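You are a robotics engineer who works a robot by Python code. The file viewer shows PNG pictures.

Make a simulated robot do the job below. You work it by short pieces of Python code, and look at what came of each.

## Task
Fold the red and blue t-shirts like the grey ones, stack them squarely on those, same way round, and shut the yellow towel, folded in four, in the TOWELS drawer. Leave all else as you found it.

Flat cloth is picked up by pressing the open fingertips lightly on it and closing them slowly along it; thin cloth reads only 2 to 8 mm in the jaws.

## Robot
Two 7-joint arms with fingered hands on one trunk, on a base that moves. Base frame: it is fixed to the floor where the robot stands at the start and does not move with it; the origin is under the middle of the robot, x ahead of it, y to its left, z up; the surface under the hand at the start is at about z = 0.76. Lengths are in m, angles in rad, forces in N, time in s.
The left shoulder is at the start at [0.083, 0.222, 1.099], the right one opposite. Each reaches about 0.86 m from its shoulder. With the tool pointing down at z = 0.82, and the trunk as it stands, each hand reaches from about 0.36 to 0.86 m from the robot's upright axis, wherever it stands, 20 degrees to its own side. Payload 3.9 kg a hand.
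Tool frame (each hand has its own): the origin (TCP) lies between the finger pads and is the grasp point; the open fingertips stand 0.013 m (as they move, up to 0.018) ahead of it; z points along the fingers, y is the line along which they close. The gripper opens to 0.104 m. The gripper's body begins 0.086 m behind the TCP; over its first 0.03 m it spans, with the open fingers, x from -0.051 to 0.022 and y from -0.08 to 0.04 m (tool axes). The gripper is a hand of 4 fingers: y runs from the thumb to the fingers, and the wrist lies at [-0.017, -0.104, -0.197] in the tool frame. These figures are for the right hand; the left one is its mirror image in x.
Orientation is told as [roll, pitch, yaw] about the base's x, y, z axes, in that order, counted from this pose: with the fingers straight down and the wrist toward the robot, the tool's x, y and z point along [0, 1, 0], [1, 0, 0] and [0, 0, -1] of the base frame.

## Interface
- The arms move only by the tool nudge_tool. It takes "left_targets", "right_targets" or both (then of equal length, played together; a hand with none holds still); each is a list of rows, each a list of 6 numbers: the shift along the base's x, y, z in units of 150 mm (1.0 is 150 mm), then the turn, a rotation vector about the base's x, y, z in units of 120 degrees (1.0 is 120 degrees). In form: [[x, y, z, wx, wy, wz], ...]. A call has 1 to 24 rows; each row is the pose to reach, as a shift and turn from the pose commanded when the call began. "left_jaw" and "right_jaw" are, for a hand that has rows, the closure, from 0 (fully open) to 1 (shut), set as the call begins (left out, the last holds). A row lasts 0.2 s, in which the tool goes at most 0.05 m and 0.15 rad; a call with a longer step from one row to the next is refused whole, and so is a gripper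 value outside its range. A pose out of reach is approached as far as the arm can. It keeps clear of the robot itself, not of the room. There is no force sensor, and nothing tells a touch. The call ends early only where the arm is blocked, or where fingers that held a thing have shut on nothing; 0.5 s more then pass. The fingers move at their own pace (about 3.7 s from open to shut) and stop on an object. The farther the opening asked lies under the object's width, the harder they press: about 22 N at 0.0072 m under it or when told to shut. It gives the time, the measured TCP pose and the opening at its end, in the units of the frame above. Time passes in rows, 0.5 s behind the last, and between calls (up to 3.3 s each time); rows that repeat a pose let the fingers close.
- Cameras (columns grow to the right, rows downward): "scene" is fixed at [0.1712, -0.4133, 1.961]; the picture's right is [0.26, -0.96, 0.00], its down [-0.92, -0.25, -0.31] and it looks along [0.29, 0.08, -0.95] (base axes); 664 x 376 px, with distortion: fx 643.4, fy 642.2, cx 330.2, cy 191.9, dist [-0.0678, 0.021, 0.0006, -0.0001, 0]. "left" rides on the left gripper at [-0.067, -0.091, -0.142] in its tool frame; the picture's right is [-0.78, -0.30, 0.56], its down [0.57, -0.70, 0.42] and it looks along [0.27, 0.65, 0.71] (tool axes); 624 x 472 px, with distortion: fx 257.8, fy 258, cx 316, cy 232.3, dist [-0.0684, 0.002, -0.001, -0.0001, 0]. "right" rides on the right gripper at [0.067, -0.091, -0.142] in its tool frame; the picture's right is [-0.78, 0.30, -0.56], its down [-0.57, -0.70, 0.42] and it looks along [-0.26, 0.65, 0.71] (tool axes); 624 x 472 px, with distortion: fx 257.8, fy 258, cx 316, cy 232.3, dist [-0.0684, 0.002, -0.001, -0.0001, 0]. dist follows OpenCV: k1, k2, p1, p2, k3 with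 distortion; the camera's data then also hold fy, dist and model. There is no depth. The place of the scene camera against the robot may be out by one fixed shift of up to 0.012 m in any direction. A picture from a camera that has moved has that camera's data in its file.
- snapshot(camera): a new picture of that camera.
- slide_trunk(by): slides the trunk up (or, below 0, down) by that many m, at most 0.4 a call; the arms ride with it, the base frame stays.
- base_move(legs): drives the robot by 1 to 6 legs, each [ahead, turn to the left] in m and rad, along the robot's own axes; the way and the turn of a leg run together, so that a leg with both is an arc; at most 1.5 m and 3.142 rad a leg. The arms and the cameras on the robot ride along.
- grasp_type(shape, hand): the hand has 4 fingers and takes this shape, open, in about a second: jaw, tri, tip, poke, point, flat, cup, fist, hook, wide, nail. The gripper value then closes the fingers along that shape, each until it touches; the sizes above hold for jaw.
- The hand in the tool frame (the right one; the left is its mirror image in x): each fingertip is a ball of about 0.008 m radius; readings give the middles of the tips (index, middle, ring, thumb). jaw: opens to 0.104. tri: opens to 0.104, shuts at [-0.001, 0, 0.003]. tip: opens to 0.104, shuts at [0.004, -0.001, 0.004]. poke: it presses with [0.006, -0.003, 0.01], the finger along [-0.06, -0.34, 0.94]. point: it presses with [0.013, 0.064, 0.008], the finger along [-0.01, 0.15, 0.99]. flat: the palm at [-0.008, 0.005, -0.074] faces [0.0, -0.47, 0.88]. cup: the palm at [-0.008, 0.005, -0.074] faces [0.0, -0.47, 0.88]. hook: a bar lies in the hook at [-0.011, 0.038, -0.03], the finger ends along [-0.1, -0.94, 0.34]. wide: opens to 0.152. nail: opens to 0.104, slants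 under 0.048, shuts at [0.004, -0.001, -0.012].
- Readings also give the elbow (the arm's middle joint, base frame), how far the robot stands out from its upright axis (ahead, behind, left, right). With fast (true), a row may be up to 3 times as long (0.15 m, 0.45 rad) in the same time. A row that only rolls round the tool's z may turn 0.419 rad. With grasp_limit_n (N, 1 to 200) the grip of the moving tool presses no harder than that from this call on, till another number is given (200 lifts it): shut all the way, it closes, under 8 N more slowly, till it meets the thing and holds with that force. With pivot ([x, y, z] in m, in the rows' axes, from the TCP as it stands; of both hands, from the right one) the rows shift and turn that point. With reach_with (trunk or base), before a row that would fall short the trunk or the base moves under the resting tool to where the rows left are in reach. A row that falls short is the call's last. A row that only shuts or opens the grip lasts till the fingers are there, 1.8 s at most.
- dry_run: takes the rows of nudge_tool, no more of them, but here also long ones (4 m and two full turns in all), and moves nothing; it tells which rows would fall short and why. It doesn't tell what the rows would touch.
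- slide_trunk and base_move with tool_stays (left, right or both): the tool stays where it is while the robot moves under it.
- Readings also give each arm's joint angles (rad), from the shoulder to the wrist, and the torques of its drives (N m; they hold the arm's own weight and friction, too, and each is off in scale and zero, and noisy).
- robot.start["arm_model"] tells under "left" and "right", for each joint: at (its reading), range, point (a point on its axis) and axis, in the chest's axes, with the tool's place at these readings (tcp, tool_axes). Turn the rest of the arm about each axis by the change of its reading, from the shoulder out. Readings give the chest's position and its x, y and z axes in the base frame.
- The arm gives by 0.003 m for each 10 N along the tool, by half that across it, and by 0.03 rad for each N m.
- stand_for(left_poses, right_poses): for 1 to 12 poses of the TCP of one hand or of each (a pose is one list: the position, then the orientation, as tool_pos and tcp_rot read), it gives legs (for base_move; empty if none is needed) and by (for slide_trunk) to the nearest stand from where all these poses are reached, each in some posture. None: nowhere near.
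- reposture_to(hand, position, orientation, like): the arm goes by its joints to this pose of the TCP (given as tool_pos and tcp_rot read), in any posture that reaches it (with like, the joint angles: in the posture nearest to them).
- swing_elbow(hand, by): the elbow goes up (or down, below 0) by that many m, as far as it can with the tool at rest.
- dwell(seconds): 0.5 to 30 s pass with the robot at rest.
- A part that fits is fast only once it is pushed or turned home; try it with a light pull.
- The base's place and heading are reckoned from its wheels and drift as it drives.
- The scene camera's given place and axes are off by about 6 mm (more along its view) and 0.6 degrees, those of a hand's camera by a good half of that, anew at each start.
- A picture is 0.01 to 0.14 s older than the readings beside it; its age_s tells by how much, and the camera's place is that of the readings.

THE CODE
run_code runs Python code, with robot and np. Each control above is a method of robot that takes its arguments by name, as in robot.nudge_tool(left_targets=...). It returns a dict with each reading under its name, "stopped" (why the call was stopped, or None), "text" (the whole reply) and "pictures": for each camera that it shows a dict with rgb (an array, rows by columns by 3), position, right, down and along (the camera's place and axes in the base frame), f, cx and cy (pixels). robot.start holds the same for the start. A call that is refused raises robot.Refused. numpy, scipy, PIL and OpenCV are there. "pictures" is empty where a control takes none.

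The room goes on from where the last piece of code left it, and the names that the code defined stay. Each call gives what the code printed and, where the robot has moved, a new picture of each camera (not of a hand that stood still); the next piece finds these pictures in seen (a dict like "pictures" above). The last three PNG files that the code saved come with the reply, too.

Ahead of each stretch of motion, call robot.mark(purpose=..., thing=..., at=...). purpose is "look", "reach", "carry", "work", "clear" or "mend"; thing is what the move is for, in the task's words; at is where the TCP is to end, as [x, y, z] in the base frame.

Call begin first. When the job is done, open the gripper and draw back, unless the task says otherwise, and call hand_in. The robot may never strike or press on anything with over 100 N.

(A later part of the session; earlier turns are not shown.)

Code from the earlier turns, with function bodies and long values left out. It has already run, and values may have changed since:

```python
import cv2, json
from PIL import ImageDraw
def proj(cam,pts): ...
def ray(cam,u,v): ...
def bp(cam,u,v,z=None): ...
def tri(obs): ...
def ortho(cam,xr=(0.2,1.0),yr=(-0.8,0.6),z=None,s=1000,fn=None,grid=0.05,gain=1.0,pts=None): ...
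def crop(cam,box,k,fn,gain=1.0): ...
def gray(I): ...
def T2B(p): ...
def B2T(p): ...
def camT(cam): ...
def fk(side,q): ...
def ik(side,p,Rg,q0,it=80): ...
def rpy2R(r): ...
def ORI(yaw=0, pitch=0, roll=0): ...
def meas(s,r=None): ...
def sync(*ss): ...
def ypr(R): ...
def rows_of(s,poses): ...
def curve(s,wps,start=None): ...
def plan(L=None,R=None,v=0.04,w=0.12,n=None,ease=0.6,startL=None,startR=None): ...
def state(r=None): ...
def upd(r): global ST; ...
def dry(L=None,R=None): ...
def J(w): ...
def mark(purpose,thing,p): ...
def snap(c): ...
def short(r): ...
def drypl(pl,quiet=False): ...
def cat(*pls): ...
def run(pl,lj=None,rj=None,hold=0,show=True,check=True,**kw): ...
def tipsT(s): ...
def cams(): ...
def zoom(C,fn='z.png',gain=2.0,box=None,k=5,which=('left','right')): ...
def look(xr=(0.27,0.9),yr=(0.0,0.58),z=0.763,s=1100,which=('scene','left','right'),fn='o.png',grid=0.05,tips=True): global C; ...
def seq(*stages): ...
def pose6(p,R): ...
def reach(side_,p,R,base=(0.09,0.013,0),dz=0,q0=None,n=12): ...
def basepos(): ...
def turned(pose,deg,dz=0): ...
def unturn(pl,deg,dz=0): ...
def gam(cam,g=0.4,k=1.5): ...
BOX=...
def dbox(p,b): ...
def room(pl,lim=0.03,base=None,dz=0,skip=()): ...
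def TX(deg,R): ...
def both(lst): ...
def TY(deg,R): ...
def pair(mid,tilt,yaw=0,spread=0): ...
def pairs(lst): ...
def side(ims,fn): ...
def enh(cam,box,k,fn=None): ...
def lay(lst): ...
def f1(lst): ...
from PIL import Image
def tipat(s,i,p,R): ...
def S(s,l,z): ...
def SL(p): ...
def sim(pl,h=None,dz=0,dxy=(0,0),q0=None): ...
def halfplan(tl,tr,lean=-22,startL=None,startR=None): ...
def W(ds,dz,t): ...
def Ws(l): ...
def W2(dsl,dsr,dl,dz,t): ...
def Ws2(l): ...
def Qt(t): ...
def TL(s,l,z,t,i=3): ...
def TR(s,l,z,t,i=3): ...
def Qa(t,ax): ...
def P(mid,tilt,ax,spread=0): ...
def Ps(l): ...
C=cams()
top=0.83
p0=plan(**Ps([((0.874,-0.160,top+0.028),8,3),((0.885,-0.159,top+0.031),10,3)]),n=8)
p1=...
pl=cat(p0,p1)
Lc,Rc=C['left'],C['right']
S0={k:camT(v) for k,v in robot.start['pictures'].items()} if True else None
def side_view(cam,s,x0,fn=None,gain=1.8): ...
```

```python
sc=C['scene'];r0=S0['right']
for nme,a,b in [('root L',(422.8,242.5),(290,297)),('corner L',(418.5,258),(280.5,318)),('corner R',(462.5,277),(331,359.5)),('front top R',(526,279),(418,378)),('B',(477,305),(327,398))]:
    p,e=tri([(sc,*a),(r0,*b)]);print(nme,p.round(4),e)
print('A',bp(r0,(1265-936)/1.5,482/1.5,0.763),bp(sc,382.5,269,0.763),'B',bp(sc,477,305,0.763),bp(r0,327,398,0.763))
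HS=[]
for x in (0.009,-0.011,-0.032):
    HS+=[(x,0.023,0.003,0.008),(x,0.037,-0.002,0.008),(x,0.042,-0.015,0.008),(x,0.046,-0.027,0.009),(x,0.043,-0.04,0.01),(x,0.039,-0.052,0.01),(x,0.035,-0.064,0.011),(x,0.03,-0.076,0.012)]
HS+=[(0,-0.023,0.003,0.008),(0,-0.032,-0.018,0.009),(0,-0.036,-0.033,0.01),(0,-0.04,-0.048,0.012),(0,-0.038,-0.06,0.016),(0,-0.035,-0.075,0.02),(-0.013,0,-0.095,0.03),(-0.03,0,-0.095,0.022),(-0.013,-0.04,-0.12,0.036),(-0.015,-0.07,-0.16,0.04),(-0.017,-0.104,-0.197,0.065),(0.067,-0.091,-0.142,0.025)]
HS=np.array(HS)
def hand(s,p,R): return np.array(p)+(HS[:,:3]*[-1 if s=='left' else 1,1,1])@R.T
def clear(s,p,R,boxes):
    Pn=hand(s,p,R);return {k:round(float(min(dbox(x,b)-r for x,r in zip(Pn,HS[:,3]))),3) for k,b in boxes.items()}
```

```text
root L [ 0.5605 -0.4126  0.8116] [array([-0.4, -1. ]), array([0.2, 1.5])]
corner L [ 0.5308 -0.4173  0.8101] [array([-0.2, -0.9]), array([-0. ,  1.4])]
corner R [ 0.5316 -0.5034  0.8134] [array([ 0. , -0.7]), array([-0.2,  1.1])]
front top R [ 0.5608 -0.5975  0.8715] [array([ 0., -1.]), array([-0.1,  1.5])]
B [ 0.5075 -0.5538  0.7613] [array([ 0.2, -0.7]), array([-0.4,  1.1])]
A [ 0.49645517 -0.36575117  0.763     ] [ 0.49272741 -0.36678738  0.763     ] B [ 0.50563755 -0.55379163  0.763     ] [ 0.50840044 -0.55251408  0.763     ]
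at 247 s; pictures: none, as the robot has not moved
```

```python
OB={'handle':((0.525,-0.513,0.805),(0.56,-0.407,0.817)),'front':((0.559,-0.599,0.762),(0.571,-0.319,0.873)),'bench':BOX['bench']}
BOX['drawer']=((0.559,-0.6,0.76),(0.76,-0.319,0.874));BOX['stack']=((0.69,-0.26,0.76),(0.91,-0.06,0.87))
for yaw,pt,ro in ((-85,3,0),(-90,3,5),(-100,3,5),(-100,3,0)):
    R_=ORI(yaw,pt,ro);p=np.array((0.48,-0.361,0.772))-R_@[0,-0.023,0.003];print('L',yaw,ro,p.round(3),clear('left',p,R_,OB))
for yaw,pt,ro in ((100,3,0),(110,3,0),(120,3,0),(100,3,-5)):
    R_=ORI(yaw,pt,ro);p=np.array((0.492,-0.561,0.772))-R_@[0,-0.023,0.003];print('R',yaw,ro,p.round(3),clear('right',p,R_,OB))
L=[((0.72,-0.13,0.965),ORI(-40,8,4)),((0.53,-0.24,0.93),ORI(-78,4,5)),((0.475,-0.35,0.85),ORI(-92,3,5))]
R=[((0.74,-0.33,0.975),ORI(55,8,-3)),((0.56,-0.49,0.94),ORI(92,4,-4)),((0.482,-0.535,0.86),ORI(104,3,-4))]
pl=plan(L=L,R=R,v=0.042,w=0.13)
ex=plan(L=[((0.479,-0.384,0.776),ORI(-92,3,5))],R=[((0.487,-0.539,0.774),ORI(104,3,-4))],startL=pl['left'][-1],startR=pl['right'][-1],n=4)
al=cat(pl,ex);print(len(pl['left']),drypl(al),sim(al));room(al,skip=('table',))
for s in al:
    cc=[clear(s,p,R_,dict(OB,stack=BOX['stack'],drawer=BOX['drawer'])) for p,R_ in al[s]];print(s,{k:min(c[k] for c in cc) for k in cc[0]})
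```

```text
L -85 0 [ 0.482 -0.384  0.776] {'handle': -0.002, 'front': 0.026, 'bench': 0.192}
L -90 5 [ 0.48  -0.384  0.776] {'handle': 0.007, 'front': 0.036, 'bench': 0.193}
L -100 5 [ 0.476 -0.383  0.776] {'handle': 0.019, 'front': 0.039, 'bench': 0.189}
L -100 0 [ 0.476 -0.383  0.776] {'handle': 0.015, 'front': 0.03, 'bench': 0.188}
R 100 0 [ 0.488 -0.539  0.776] {'handle': 0.003, 'front': 0.018, 'bench': -0.032}
R 110 0 [ 0.484 -0.54   0.776] {'handle': 0.015, 'front': 0.015, 'bench': -0.032}
R 120 0 [ 0.481 -0.541  0.776] {'handle': 0.027, 'front': 0.013, 'bench': -0.032}
R 100 -5 [ 0.488 -0.539  0.776] {'handle': 0.007, 'front': 0.027, 'bench': -0.038}
17 True {'left': {'emax': 0.0, 'bad': [], 'elb': 0.242, 'q4': (np.float64(0.99), np.float64(1.87))}, 'right': {'emax': 0.0, 'bad': [], 'elb': 0.502, 'q4': (np.float64(1.02), np.float64(1.37))}}
  near: {('right', 'cam', 'bench'): (-0.042, 20), ('right', 'palm', 'bench'): (0.013, 20), ('right', 'wrist', 'bench'): (-0.024, 20), ('right', 'palm', 'drawer'): (0.014, 20), ('right', 'knuck', 'drawer'): (0.029, 20)}
left {'handle': 0.009, 'front': 0.03, 'bench': 0.192, 'stack': 0.074, 'drawer': 0.029}
right {'handle': 0.007, 'front': 0.024, 'bench': -0.039, 'stack': 0.074, 'drawer': 0.023}
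at 247 s; pictures: scene
```

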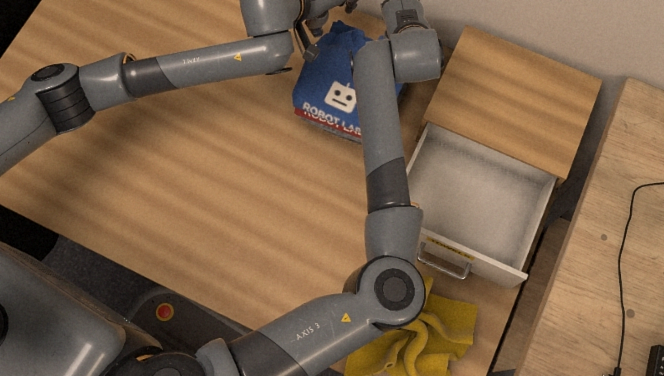

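```python
crop(sc,(480,40,664,376),3,'z1.png',1.2);crop(r0,(340,280,624,472),5,'z2.png',1.3);
```

```text
at 247 s; pictures: z1.png, z2.png
```

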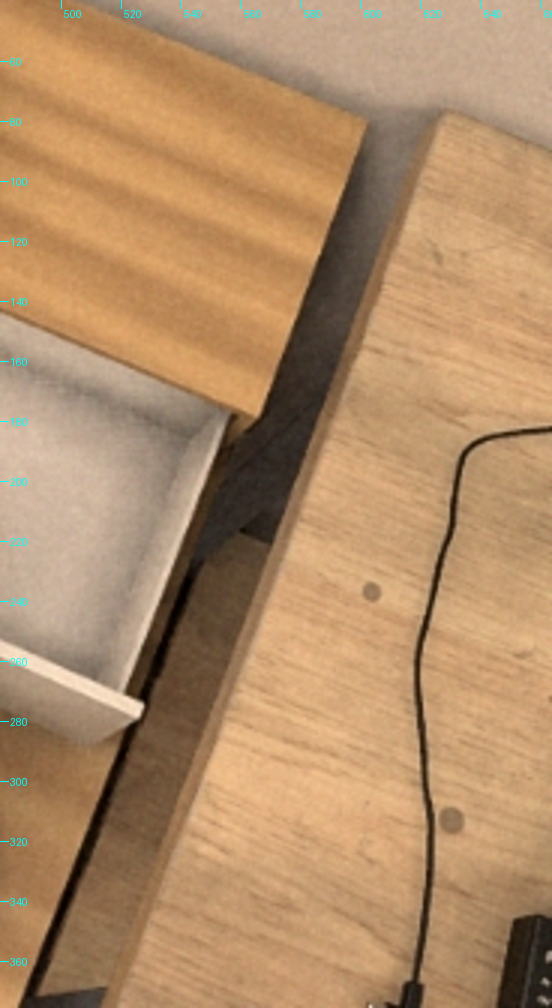

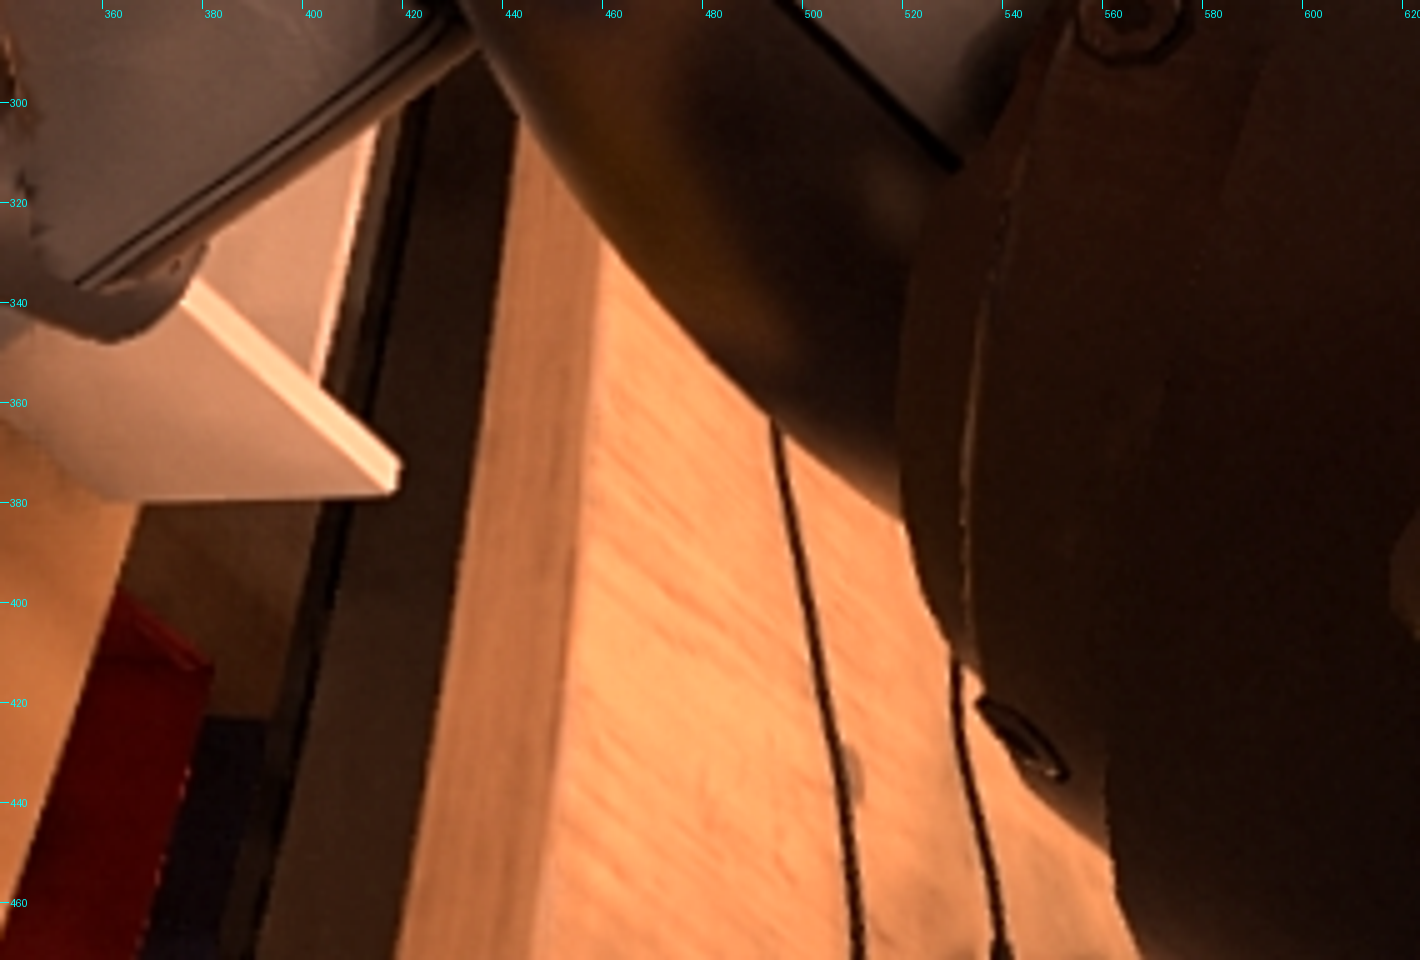

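```python
for z in (0.84,0.86,0.88,0.9,0.92):
    print(z,[bp(sc,u,v,z)[:2].round(3) for u,v in((628,77),(575,216),(519,374))],[bp(r0,u,v,z)[:2].round(3) for u,v in((460,328),(455,400),(447,470))])
print(tri([(sc,630,313),(r0,509,434)]))
for yaw,pt,ro in ((0,-3,0),(20,-3,0),(40,-3,0),(135,3,0),(150,3,0),(180,3,0),(120,0,5)):
    R_=ORI(yaw,pt,ro);Pn=hand('right',(0.485,-0.54,0.775),R_);print(yaw,'cam',Pn[-1].round(3),'wrist',Pn[-2].round(3))
```

```text
0.84 [array([ 1.034, -0.652]), array([ 0.716, -0.646]), array([ 0.41 , -0.651])] [array([ 0.739, -0.723]), array([ 0.602, -0.726]), array([ 0.503, -0.725])]
0.86 [array([ 1.02 , -0.647]), array([ 0.708, -0.642]), array([ 0.407, -0.646])] [array([ 0.713, -0.693]), array([ 0.586, -0.696]), array([ 0.495, -0.695])]
0.88 [array([ 1.006, -0.642]), array([ 0.699, -0.637]), array([ 0.404, -0.641])] [array([ 0.687, -0.663]), array([ 0.57 , -0.666]), array([ 0.487, -0.665])]
0.9 [array([ 0.992, -0.637]), array([ 0.691, -0.632]), array([ 0.401, -0.636])] [array([ 0.661, -0.634]), array([ 0.555, -0.636]), array([ 0.479, -0.635])]
0.92 [array([ 0.978, -0.632]), array([ 0.682, -0.627]), array([ 0.398, -0.631])] [array([ 0.635, -0.604]), array([ 0.539, -0.605]), array([ 0.47 , -0.605])]
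(array([ 0.57258453, -0.77003391,  0.90086741]), [array([ 0.1, -1.1]), array([0. , 1.4])])
0 cam [ 0.402 -0.473  0.922] wrist [ 0.391 -0.557  0.977]
20 cam [ 0.384 -0.506  0.922] wrist [ 0.403 -0.588  0.977]
40 cam [ 0.378 -0.542  0.922] wrist [ 0.424 -0.613  0.977]
135 cam [ 0.507 -0.657  0.912] wrist [ 0.578 -0.609  0.966]
150 cam [ 0.537 -0.647  0.912] wrist [ 0.592 -0.582  0.966]
180 cam [ 0.583 -0.607  0.912] wrist [ 0.599 -0.523  0.966]
120 cam [ 0.483 -0.646  0.922] wrist [ 0.567 -0.613  0.97 ]
at 247 s; pictures: none, as the robot has not moved
```

```python
BOX['bench']=((0.2,-1.5,0),(1.0,-0.634,0.901));OB['bench']=BOX['bench']
print(clear('right',(0.487,-0.543,0.774),ORI(-20,-3),OB),clear('right',(0.487,-0.543,0.774),ORI(-10,-3),OB))
L=[((0.72,-0.13,0.965),ORI(-40,8,2)),((0.54,-0.25,0.92),ORI(-80,4,3)),((0.472,-0.365,0.845),ORI(-100,3,4))]
R=[((0.74,-0.32,0.965),ORI(18,8)),((0.56,-0.48,0.935),ORI(-5,2)),((0.478,-0.54,0.855),ORI(-18,-3))]
pl=plan(L=L,R=R,v=0.042,w=0.13)
ex=plan(L=[((0.476,-0.383,0.776),ORI(-100,3,4))],R=[((0.487,-0.543,0.774),ORI(-18,-3))],startL=pl['left'][-1],startR=pl['right'][-1],n=4)
al=cat(pl,ex);print(len(pl['left']),drypl(al),sim(al));room(al,skip=('table',))
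for s in al:
    cc=[clear(s,p,R_,dict(OB,stack=BOX['stack'],drawer=BOX['drawer'])) for p,R_ in al[s]];print(s,{k:min(c[k] for c in cc) for k in cc[0]})
def gap(pl): return round(min((np.linalg.norm(hand('left',*a)[:,None]-hand('right',*b)[None],axis=2)-HS[:,3][:,None]-HS[:,3][None]).min() for a,b in zip(pl['left'],pl['right'])),3)
print('gap',gap(al))
```

```text
{'handle': 0.026, 'front': 0.015, 'bench': 0.036} {'handle': 0.019, 'front': 0.015, 'bench': 0.039}
17 True {'left': {'emax': 0.0, 'bad': [], 'elb': 0.242, 'q4': (np.float64(0.93), np.float64(1.8))}, 'right': {'emax': 0.0001, 'bad': [], 'elb': 0.507, 'q4': (np.float64(1.35), np.float64(2.14))}}
  near: {('left', 'palm', 'drawer'): (0.027, 20), ('right', 'knuck', 'bench'): (0.027, 20), ('right', 'knuck', 'drawer'): (0.017, 20)}
left {'handle': 0.016, 'front': 0.023, 'bench': 0.193, 'stack': 0.074, 'drawer': 0.023}
right {'handle': 0.024, 'front': 0.015, 'bench': 0.037, 'stack': 0.072, 'drawer': 0.015}
gap 0.042
at 247 s; pictures: scene
```

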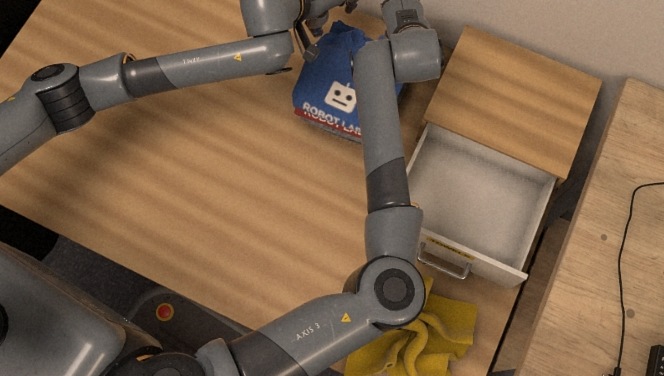

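```python
mark('reach','yellow towel',(0.487,-0.543,0.774))
run(pl,lj=J(0.03),rj=J(0.032))
look(xr=(0.24,0.6),yr=(-0.62,-0.28),z=0.764,s=1900)
Image.fromarray(np.hstack([C['left']['rgb'],C['right']['rgb']])).resize((1872,708),Image.LANCZOS).save('h.png')
crop(C['scene'],(260,0,450,170),6,'z1.png',1.3);
```

```text
rows 17
left at [ 0.4721 -0.3635  0.8451] [-99.8   3.    3.9] err mm [0.1 1.5 0.1] w 0.029 elbow [0.428 0.093 1.058] 
   q [1.169, -0.08, -1.283, 1.279, 1.1, -0.853, -0.138] tq [9.7, -1.13, 6.35, 5.42, -1.02, 0.66, 0.1] 
   tips [[-0.0087, 0.0232, 0.0037], [0.0111, 0.0223, 0.0048], [0.0307, 0.0227, 0.0009], [-0.0001, -0.0235, 0.0025]]
right at [ 0.4777 -0.5391  0.8559] [-18.   -3.   -0.1] err mm [-0.3  0.9  0.9] w 0.033 elbow [ 0.119 -0.488  1.286] 
   q [0.302, 2.046, -1.121, 2.077, 0.646, -0.253, 1.379] tq [6.38, 12.56, 5.86, -2.16, -0.38, 0.05, 0.06] 
   tips [[0.0085, 0.0242, 0.0029], [-0.0102, 0.0245, 0.0043], [-0.0314, 0.0243, -0.0003], [-0.0004, -0.0241, 0.0033]]
t 250.6 stopped None chest [0.0888, -0.0064, 1.174] base [0.0877, -0.0057, -0.278]
at 251 s; pictures: scene, right, left, o.png, h.png, z1.png
```

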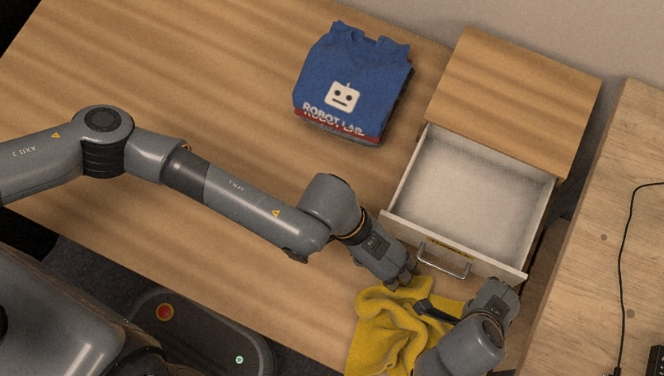

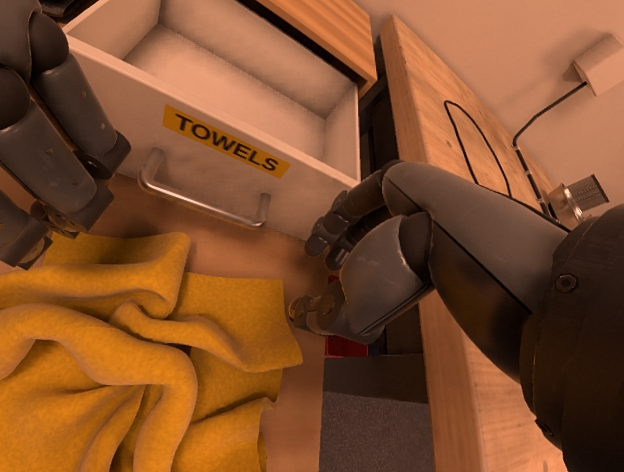

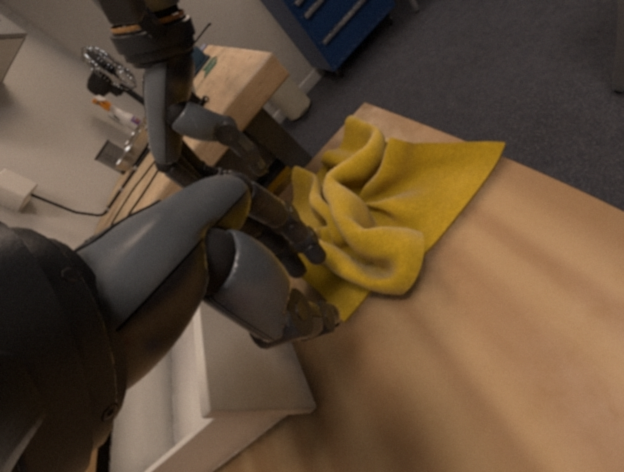

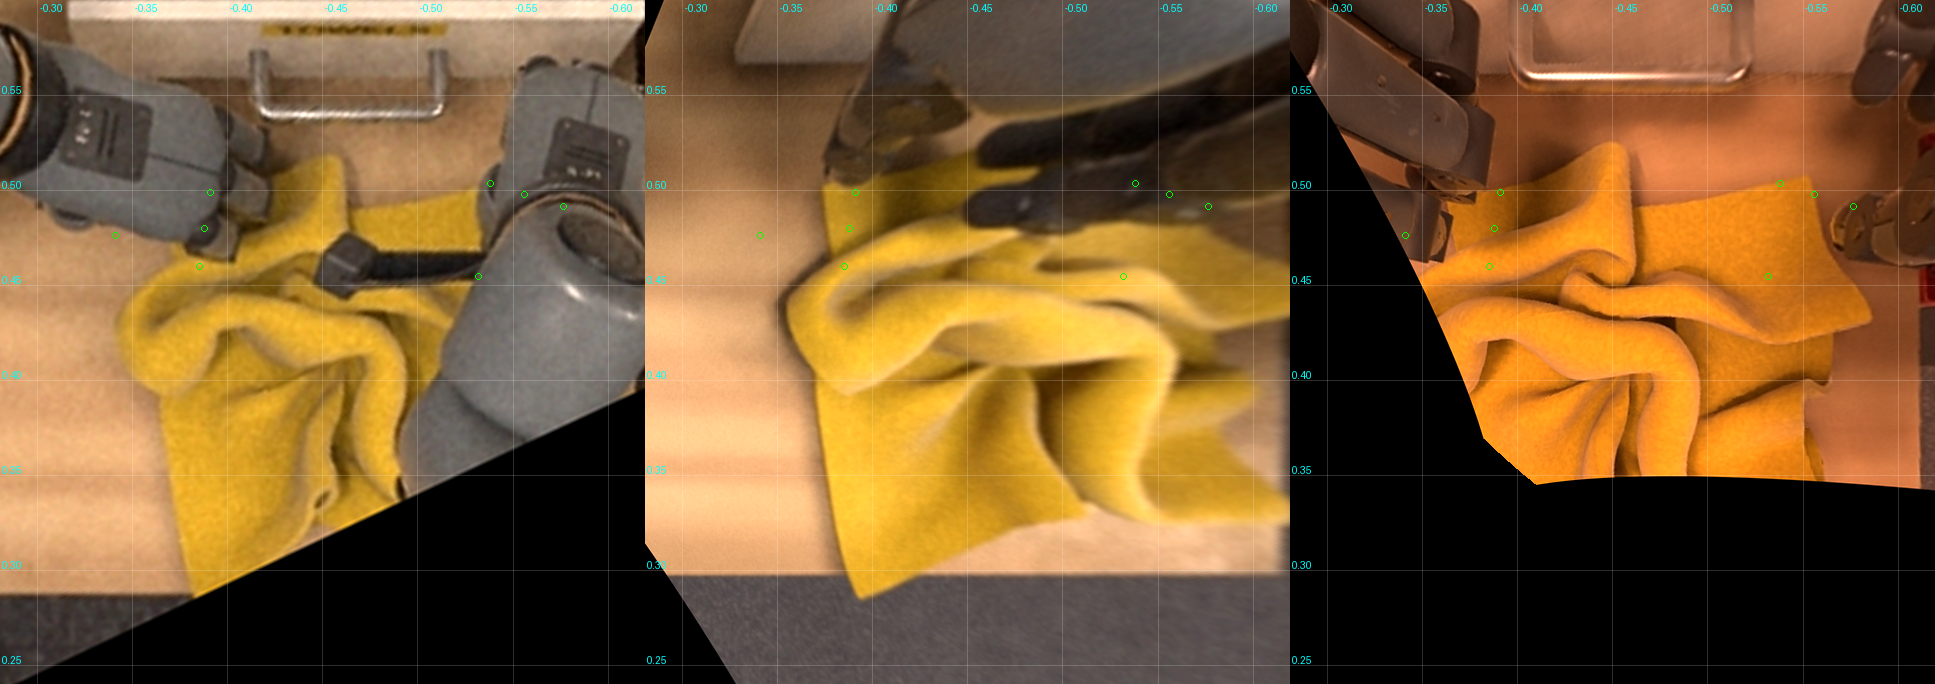

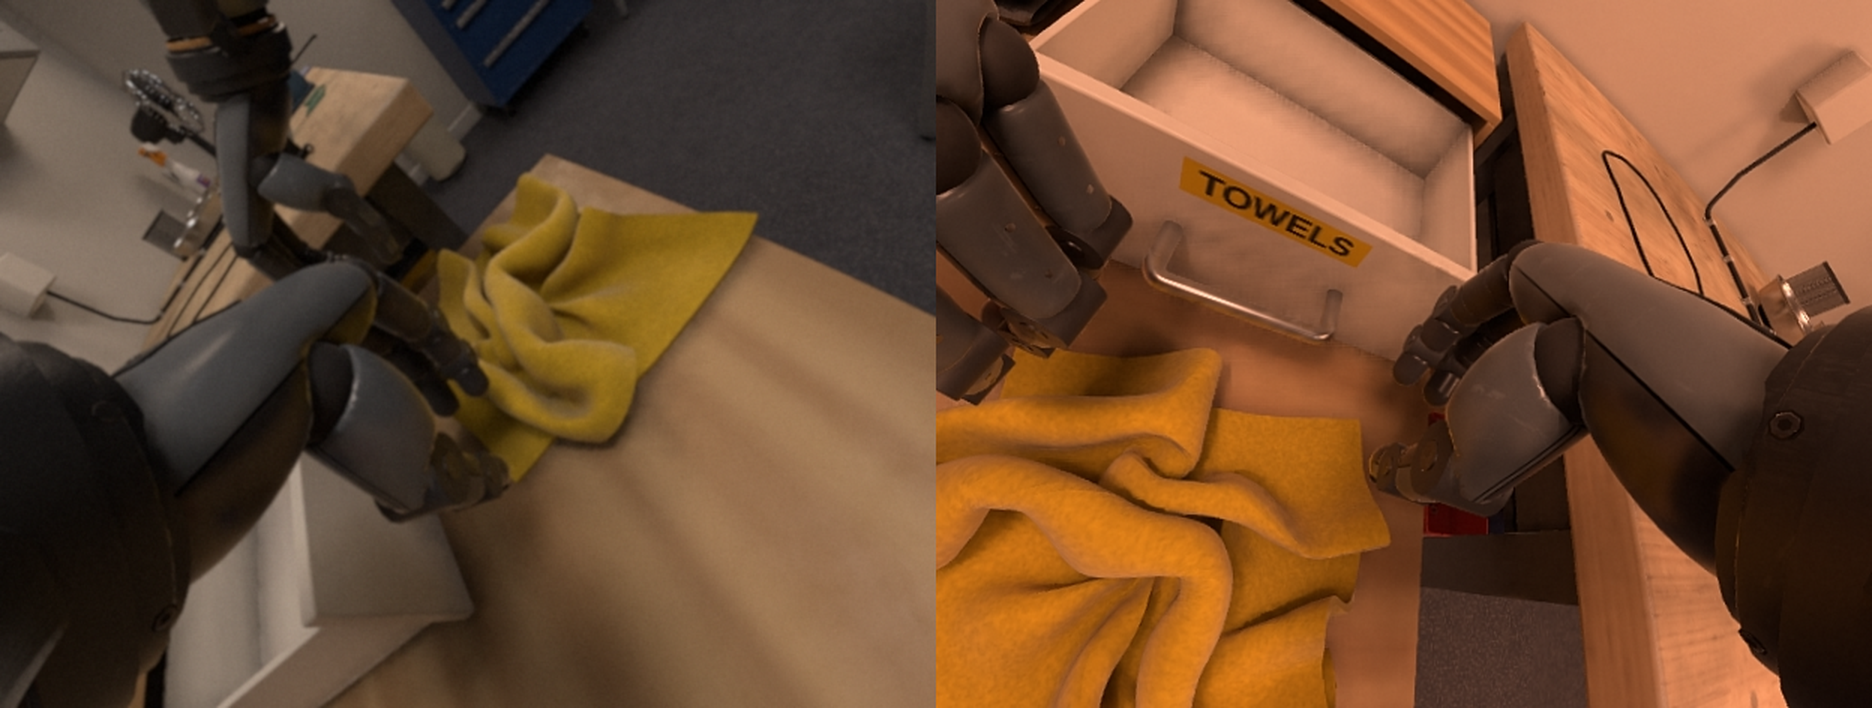

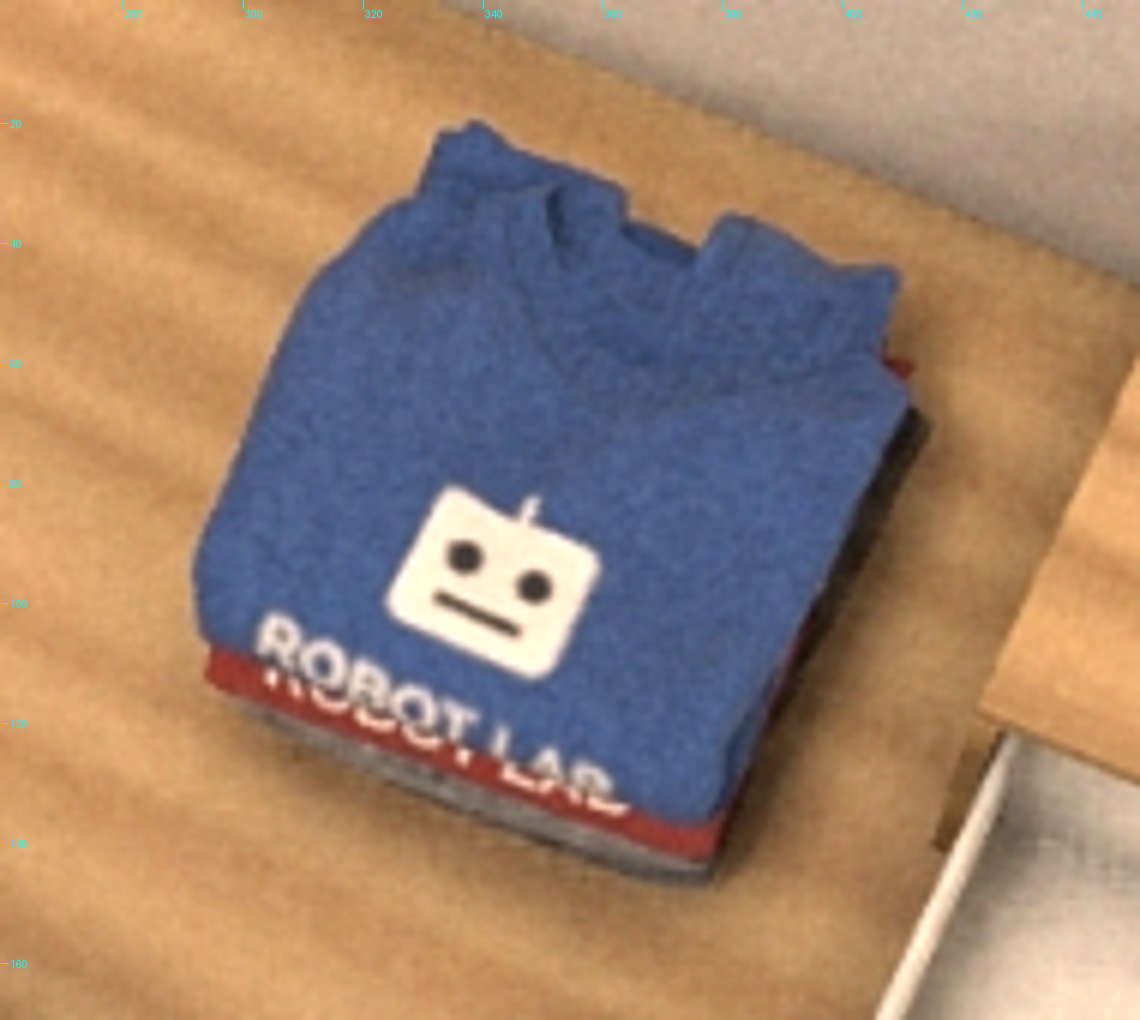

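```python
gl=np.array((0.4915,-0.390,0.7755));gr=np.array((0.4865,-0.542,0.7726))
RL,RR=ORI(-100,3,5),ORI(-18,-3)
print(clear('left',gl+[-0.007,0.006,0],RL,OB))
pl=plan(L=[(gl+[-0.004,0.003,0.025],RL),(gl,RL)],R=[(gr+[-0.002,0,0.028],RR),(gr,RR)],n=6)
run(pl,show=False)
run(plan(L=[(gl+[0,0.002,0],RL)],R=[(gr,RR)],n=5),lj=1,rj=1,hold=1)
look(xr=(0.4,0.6),yr=(-0.62,-0.3),z=0.764,s=2000)
zoom(C)
Image.fromarray(np.hstack([C['left']['rgb'],C['right']['rgb']])).resize((1872,708),Image.LANCZOS).save('h.png')
```

```text
{'handle': 0.01, 'front': 0.03, 'bench': 0.192}
DRY(6 rows): left hand would fall short: row 6 (row 6: the arm would meet the robot's body; short by 0.004 m and 0.0 rad; the last pose is in reach with the trunk moved by -0.1 m; with reach_with the robot looks for a place from which the rows are in reach)
Traceback (most recent call last):
  File "code133", line 5, in <module>
    run(pl,show=False)
    ~~~^^^^^^^^^^^^^^^
  File "code8", line 12, in run
    if check and not drypl(pl): raise RuntimeError('dry run fails')
                                ^^^^^^^^^^^^^^^^^^^^^^^^^^^^^^^^^^^
RuntimeError: dry run fails
at 251 s; pictures: scene
```

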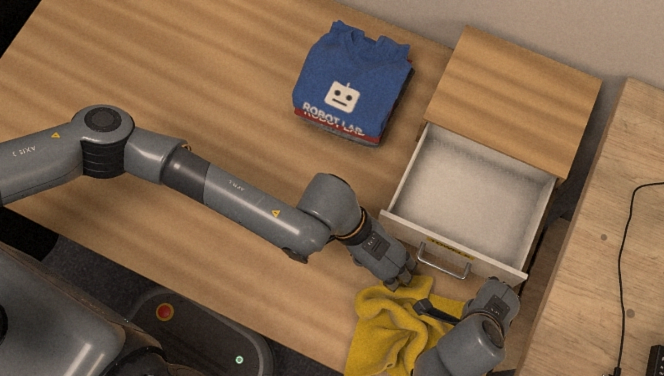

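```python
for yaw,pt,ro in ((-100,3,3),(-103,3,3),(-100,5,4),(-103,5,4),(-105,4,2),(-97,5,5),(-106,6,4)):
    R_=ORI(yaw,pt,ro)
    pl=plan(L=[(gl+[-0.004,0.003,0.025],R_),(gl,R_)],R=[(gr+[-0.002,0,0.028],RR),(gr,RR)],n=6)
    print(yaw,pt,ro,drypl(pl,True),clear('left',gl+[-0.007,0.006,0],R_,OB))
```

```text
-100 3 3 False {'handle': 0.008, 'front': 0.027, 'bench': 0.192}
-103 3 3 False {'handle': 0.011, 'front': 0.025, 'bench': 0.191}
-100 5 4 True {'handle': 0.009, 'front': 0.028, 'bench': 0.193}
-103 5 4 False {'handle': 0.011, 'front': 0.026, 'bench': 0.192}
-105 4 2 False {'handle': 0.011, 'front': 0.021, 'bench': 0.191}
-97 5 5 True {'handle': 0.007, 'front': 0.03, 'bench': 0.194}
-106 6 4 False {'handle': 0.014, 'front': 0.023, 'bench': 0.192}
at 251 s; pictures: scene
```

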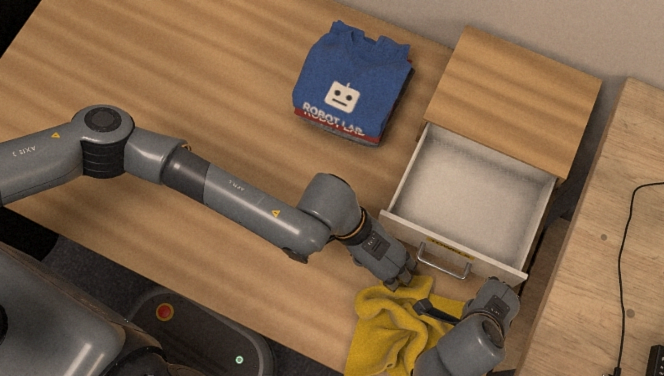

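```python
RL=ORI(-100,5,4)
pl=plan(L=[(gl+[-0.004,0.003,0.025],RL),(gl,RL)],R=[(gr+[-0.002,0,0.028],RR),(gr,RR)],n=6)
run(pl,show=False)
run(plan(L=[(gl+[0,0.003,0],ORI(-100,4.5,4))],R=[(gr,RR)],n=5),lj=1,rj=1,hold=1)
look(xr=(0.4,0.6),yr=(-0.62,-0.3),z=0.764,s=2000)
zoom(C)
Image.fromarray(np.hstack([C['left']['rgb'],C['right']['rgb']])).resize((1872,708),Image.LANCZOS).save('h.png')
```

```text
rows 6
left at [ 0.4908 -0.3873  0.7802] [-100.1    5.1    4. ] err mm [-0.7 -0.3  4.7] w 0.0 elbow [0.411 0.047 1.085] 
   q [1.325, -0.234, -1.531, 0.897, 1.532, -0.548, -0.367] tq [7.81, 0.56, 2.32, 1.06, -0.5, -0.31, -0.21] 
   tips [[-0.0095, 0.0242, 0.0041], [0.011, 0.0019, 0.0044], [0.0302, 0.0025, -0.0008], [-0.0007, -0.0024, 0.0031]]
right at [ 0.486  -0.5406  0.7759] [-17.9  -2.9  -0.1] err mm [-0.5  1.4  3.3] w 0.0 elbow [ 0.136 -0.509  1.214] 
   q [0.257, 1.784, -1.154, 1.871, 0.365, -0.265, 1.534] tq [5.37, 12.72, 3.58, -1.21, -0.2, -0.23, 0.03] 
   tips [[0.0073, 0.0059, 0.0056], [-0.011, 0.0027, 0.0048], [-0.0294, -0.0003, -0.0004], [-0.0015, -0.0131, 0.0037]]
t 254.0 stopped None chest [0.0879, -0.0051, 1.1741] base [0.0877, -0.0057, -0.278]
at 254 s; pictures: scene, right, left, o.png, z.png, h.png
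```

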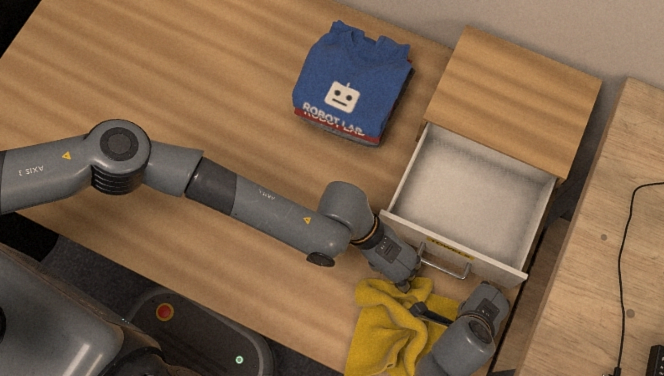

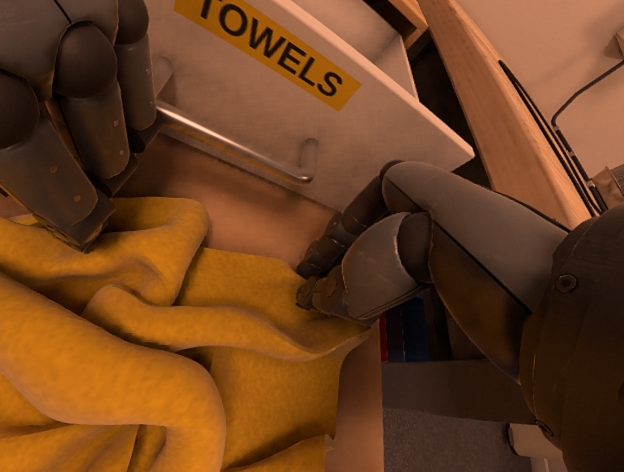

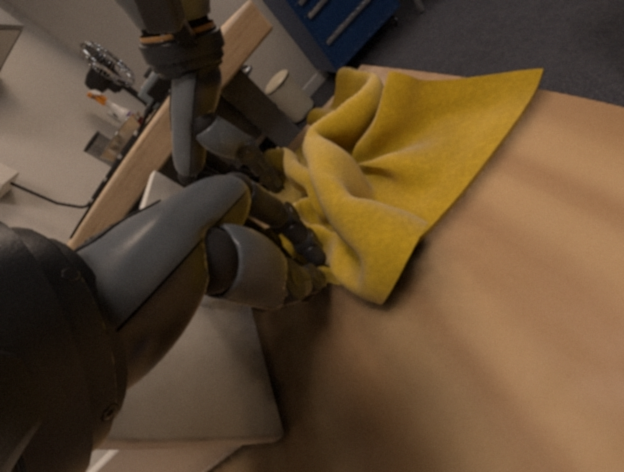

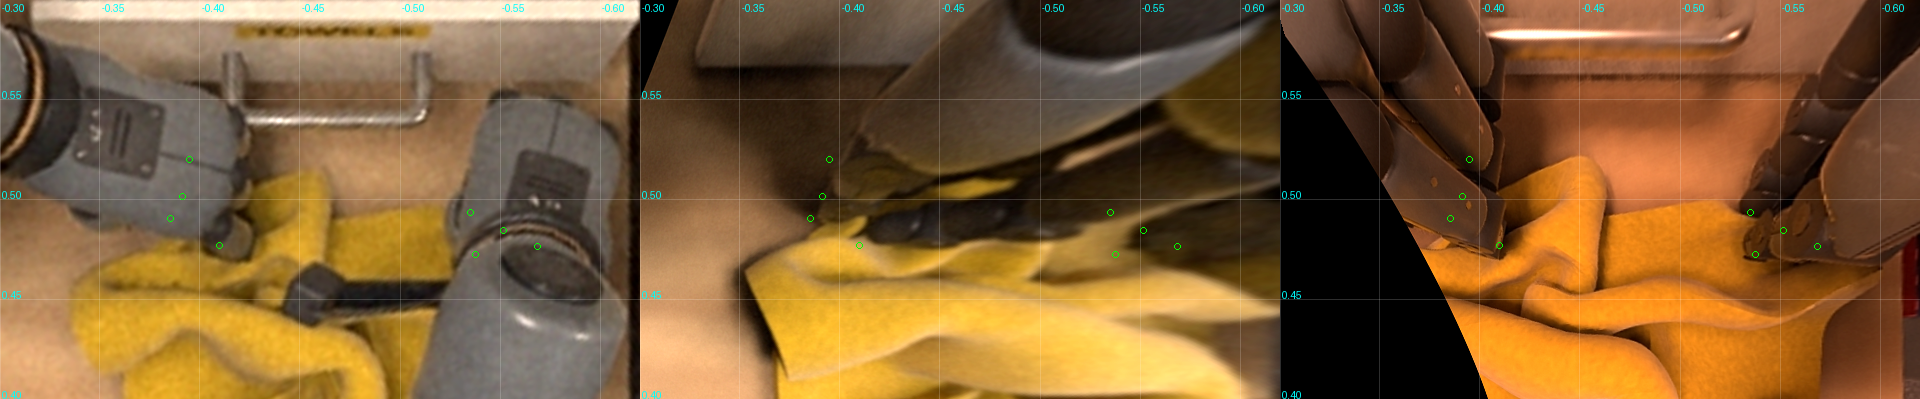

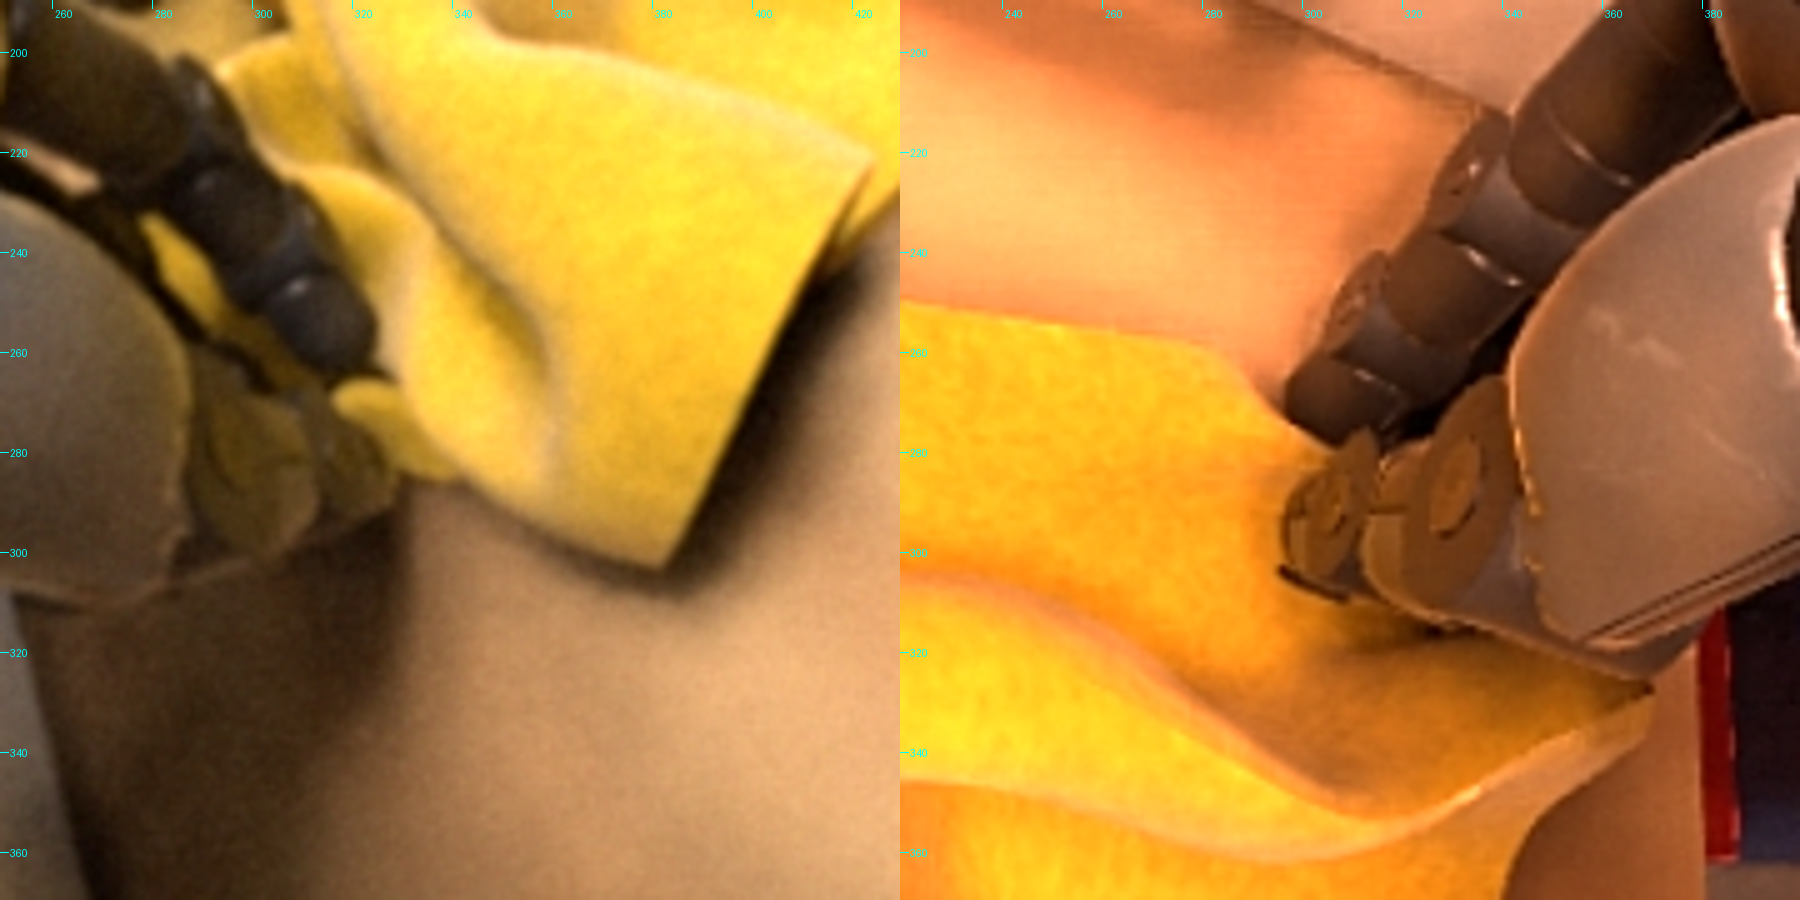

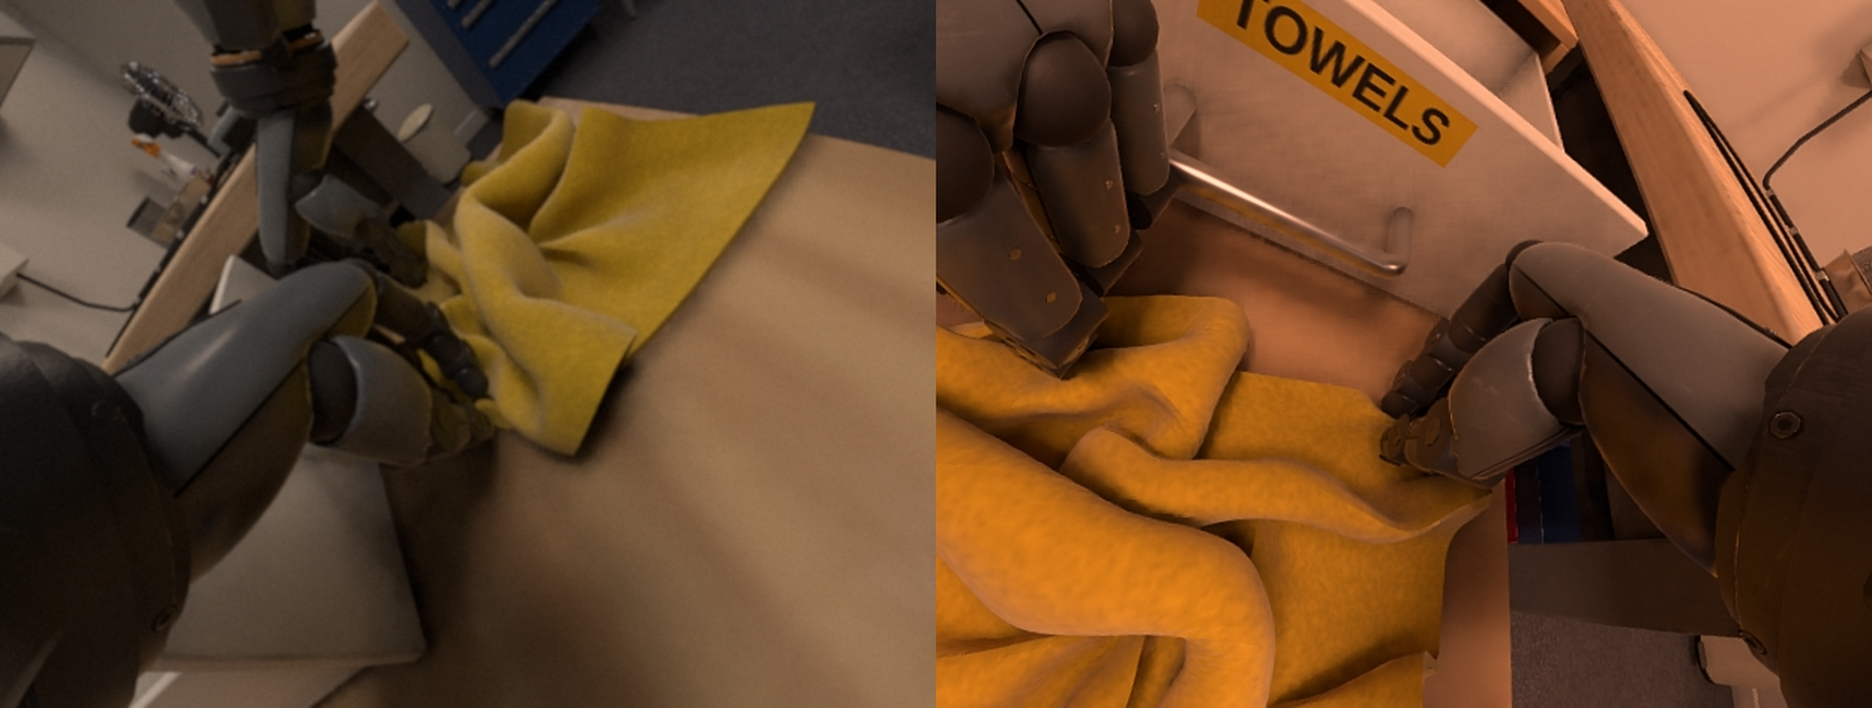

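```python
L=[(gl+[-0.004,0.018,0.025],ORI(-100,5,4)),(gl+[-0.012,0.06,0.085],ORI(-95,5,2))]
R=[(gr+[-0.004,0.002,0.025],RR),(gr+[-0.012,0.012,0.088],RR)]
pl=plan(L=L,R=R,v=0.022)
mark('carry','yellow towel',(0.64,-0.15,1.1))
run(pl)
C=cams();zoom(C)
Image.fromarray(np.hstack([C['left']['rgb'],C['right']['rgb']])).resize((1872,708),Image.LANCZOS).save('h.png')
```

```text
rows 6
left at [ 0.4791 -0.3291  0.8608] [-94.9   5.1   2.1] err mm [-0.4  0.9  0.3] w 0.0009 elbow [0.473 0.132 1.134] 
   q [1.435, 0.157, -1.559, 1.515, 1.225, -0.574, 0.211] tq [10.59, 3.11, 7.86, 1.34, -0.96, 0.68, -0.05] 
   tips [[-0.0085, 0.0164, 0.0032], [0.0106, 0.0004, 0.003], [0.0299, 0.0044, -0.0006], [-0.002, 0.0063, -0.0018]]
right at [ 0.4746 -0.5292  0.8604] [-17.9  -3.   -0.1] err mm [ 0.1  0.8 -0.2] w 0.0 elbow [ 0.118 -0.485  1.293] 
   q [0.281, 2.075, -1.105, 2.112, 0.59, -0.255, 1.447] tq [6.07, 12.37, 6.25, -2.37, -0.39, 0.1, 0.09] 
   tips [[0.0082, 0.0029, 0.0034], [-0.011, 0.0027, 0.0048], [-0.0294, -0.0003, -0.0004], [-0.0007, -0.0118, 0.0039]]
t 255.9 stopped None chest [0.0886, -0.0069, 1.174] base [0.0877, -0.0057, -0.278]
at 256 s; pictures: scene, right, left, z.png, h.png
```

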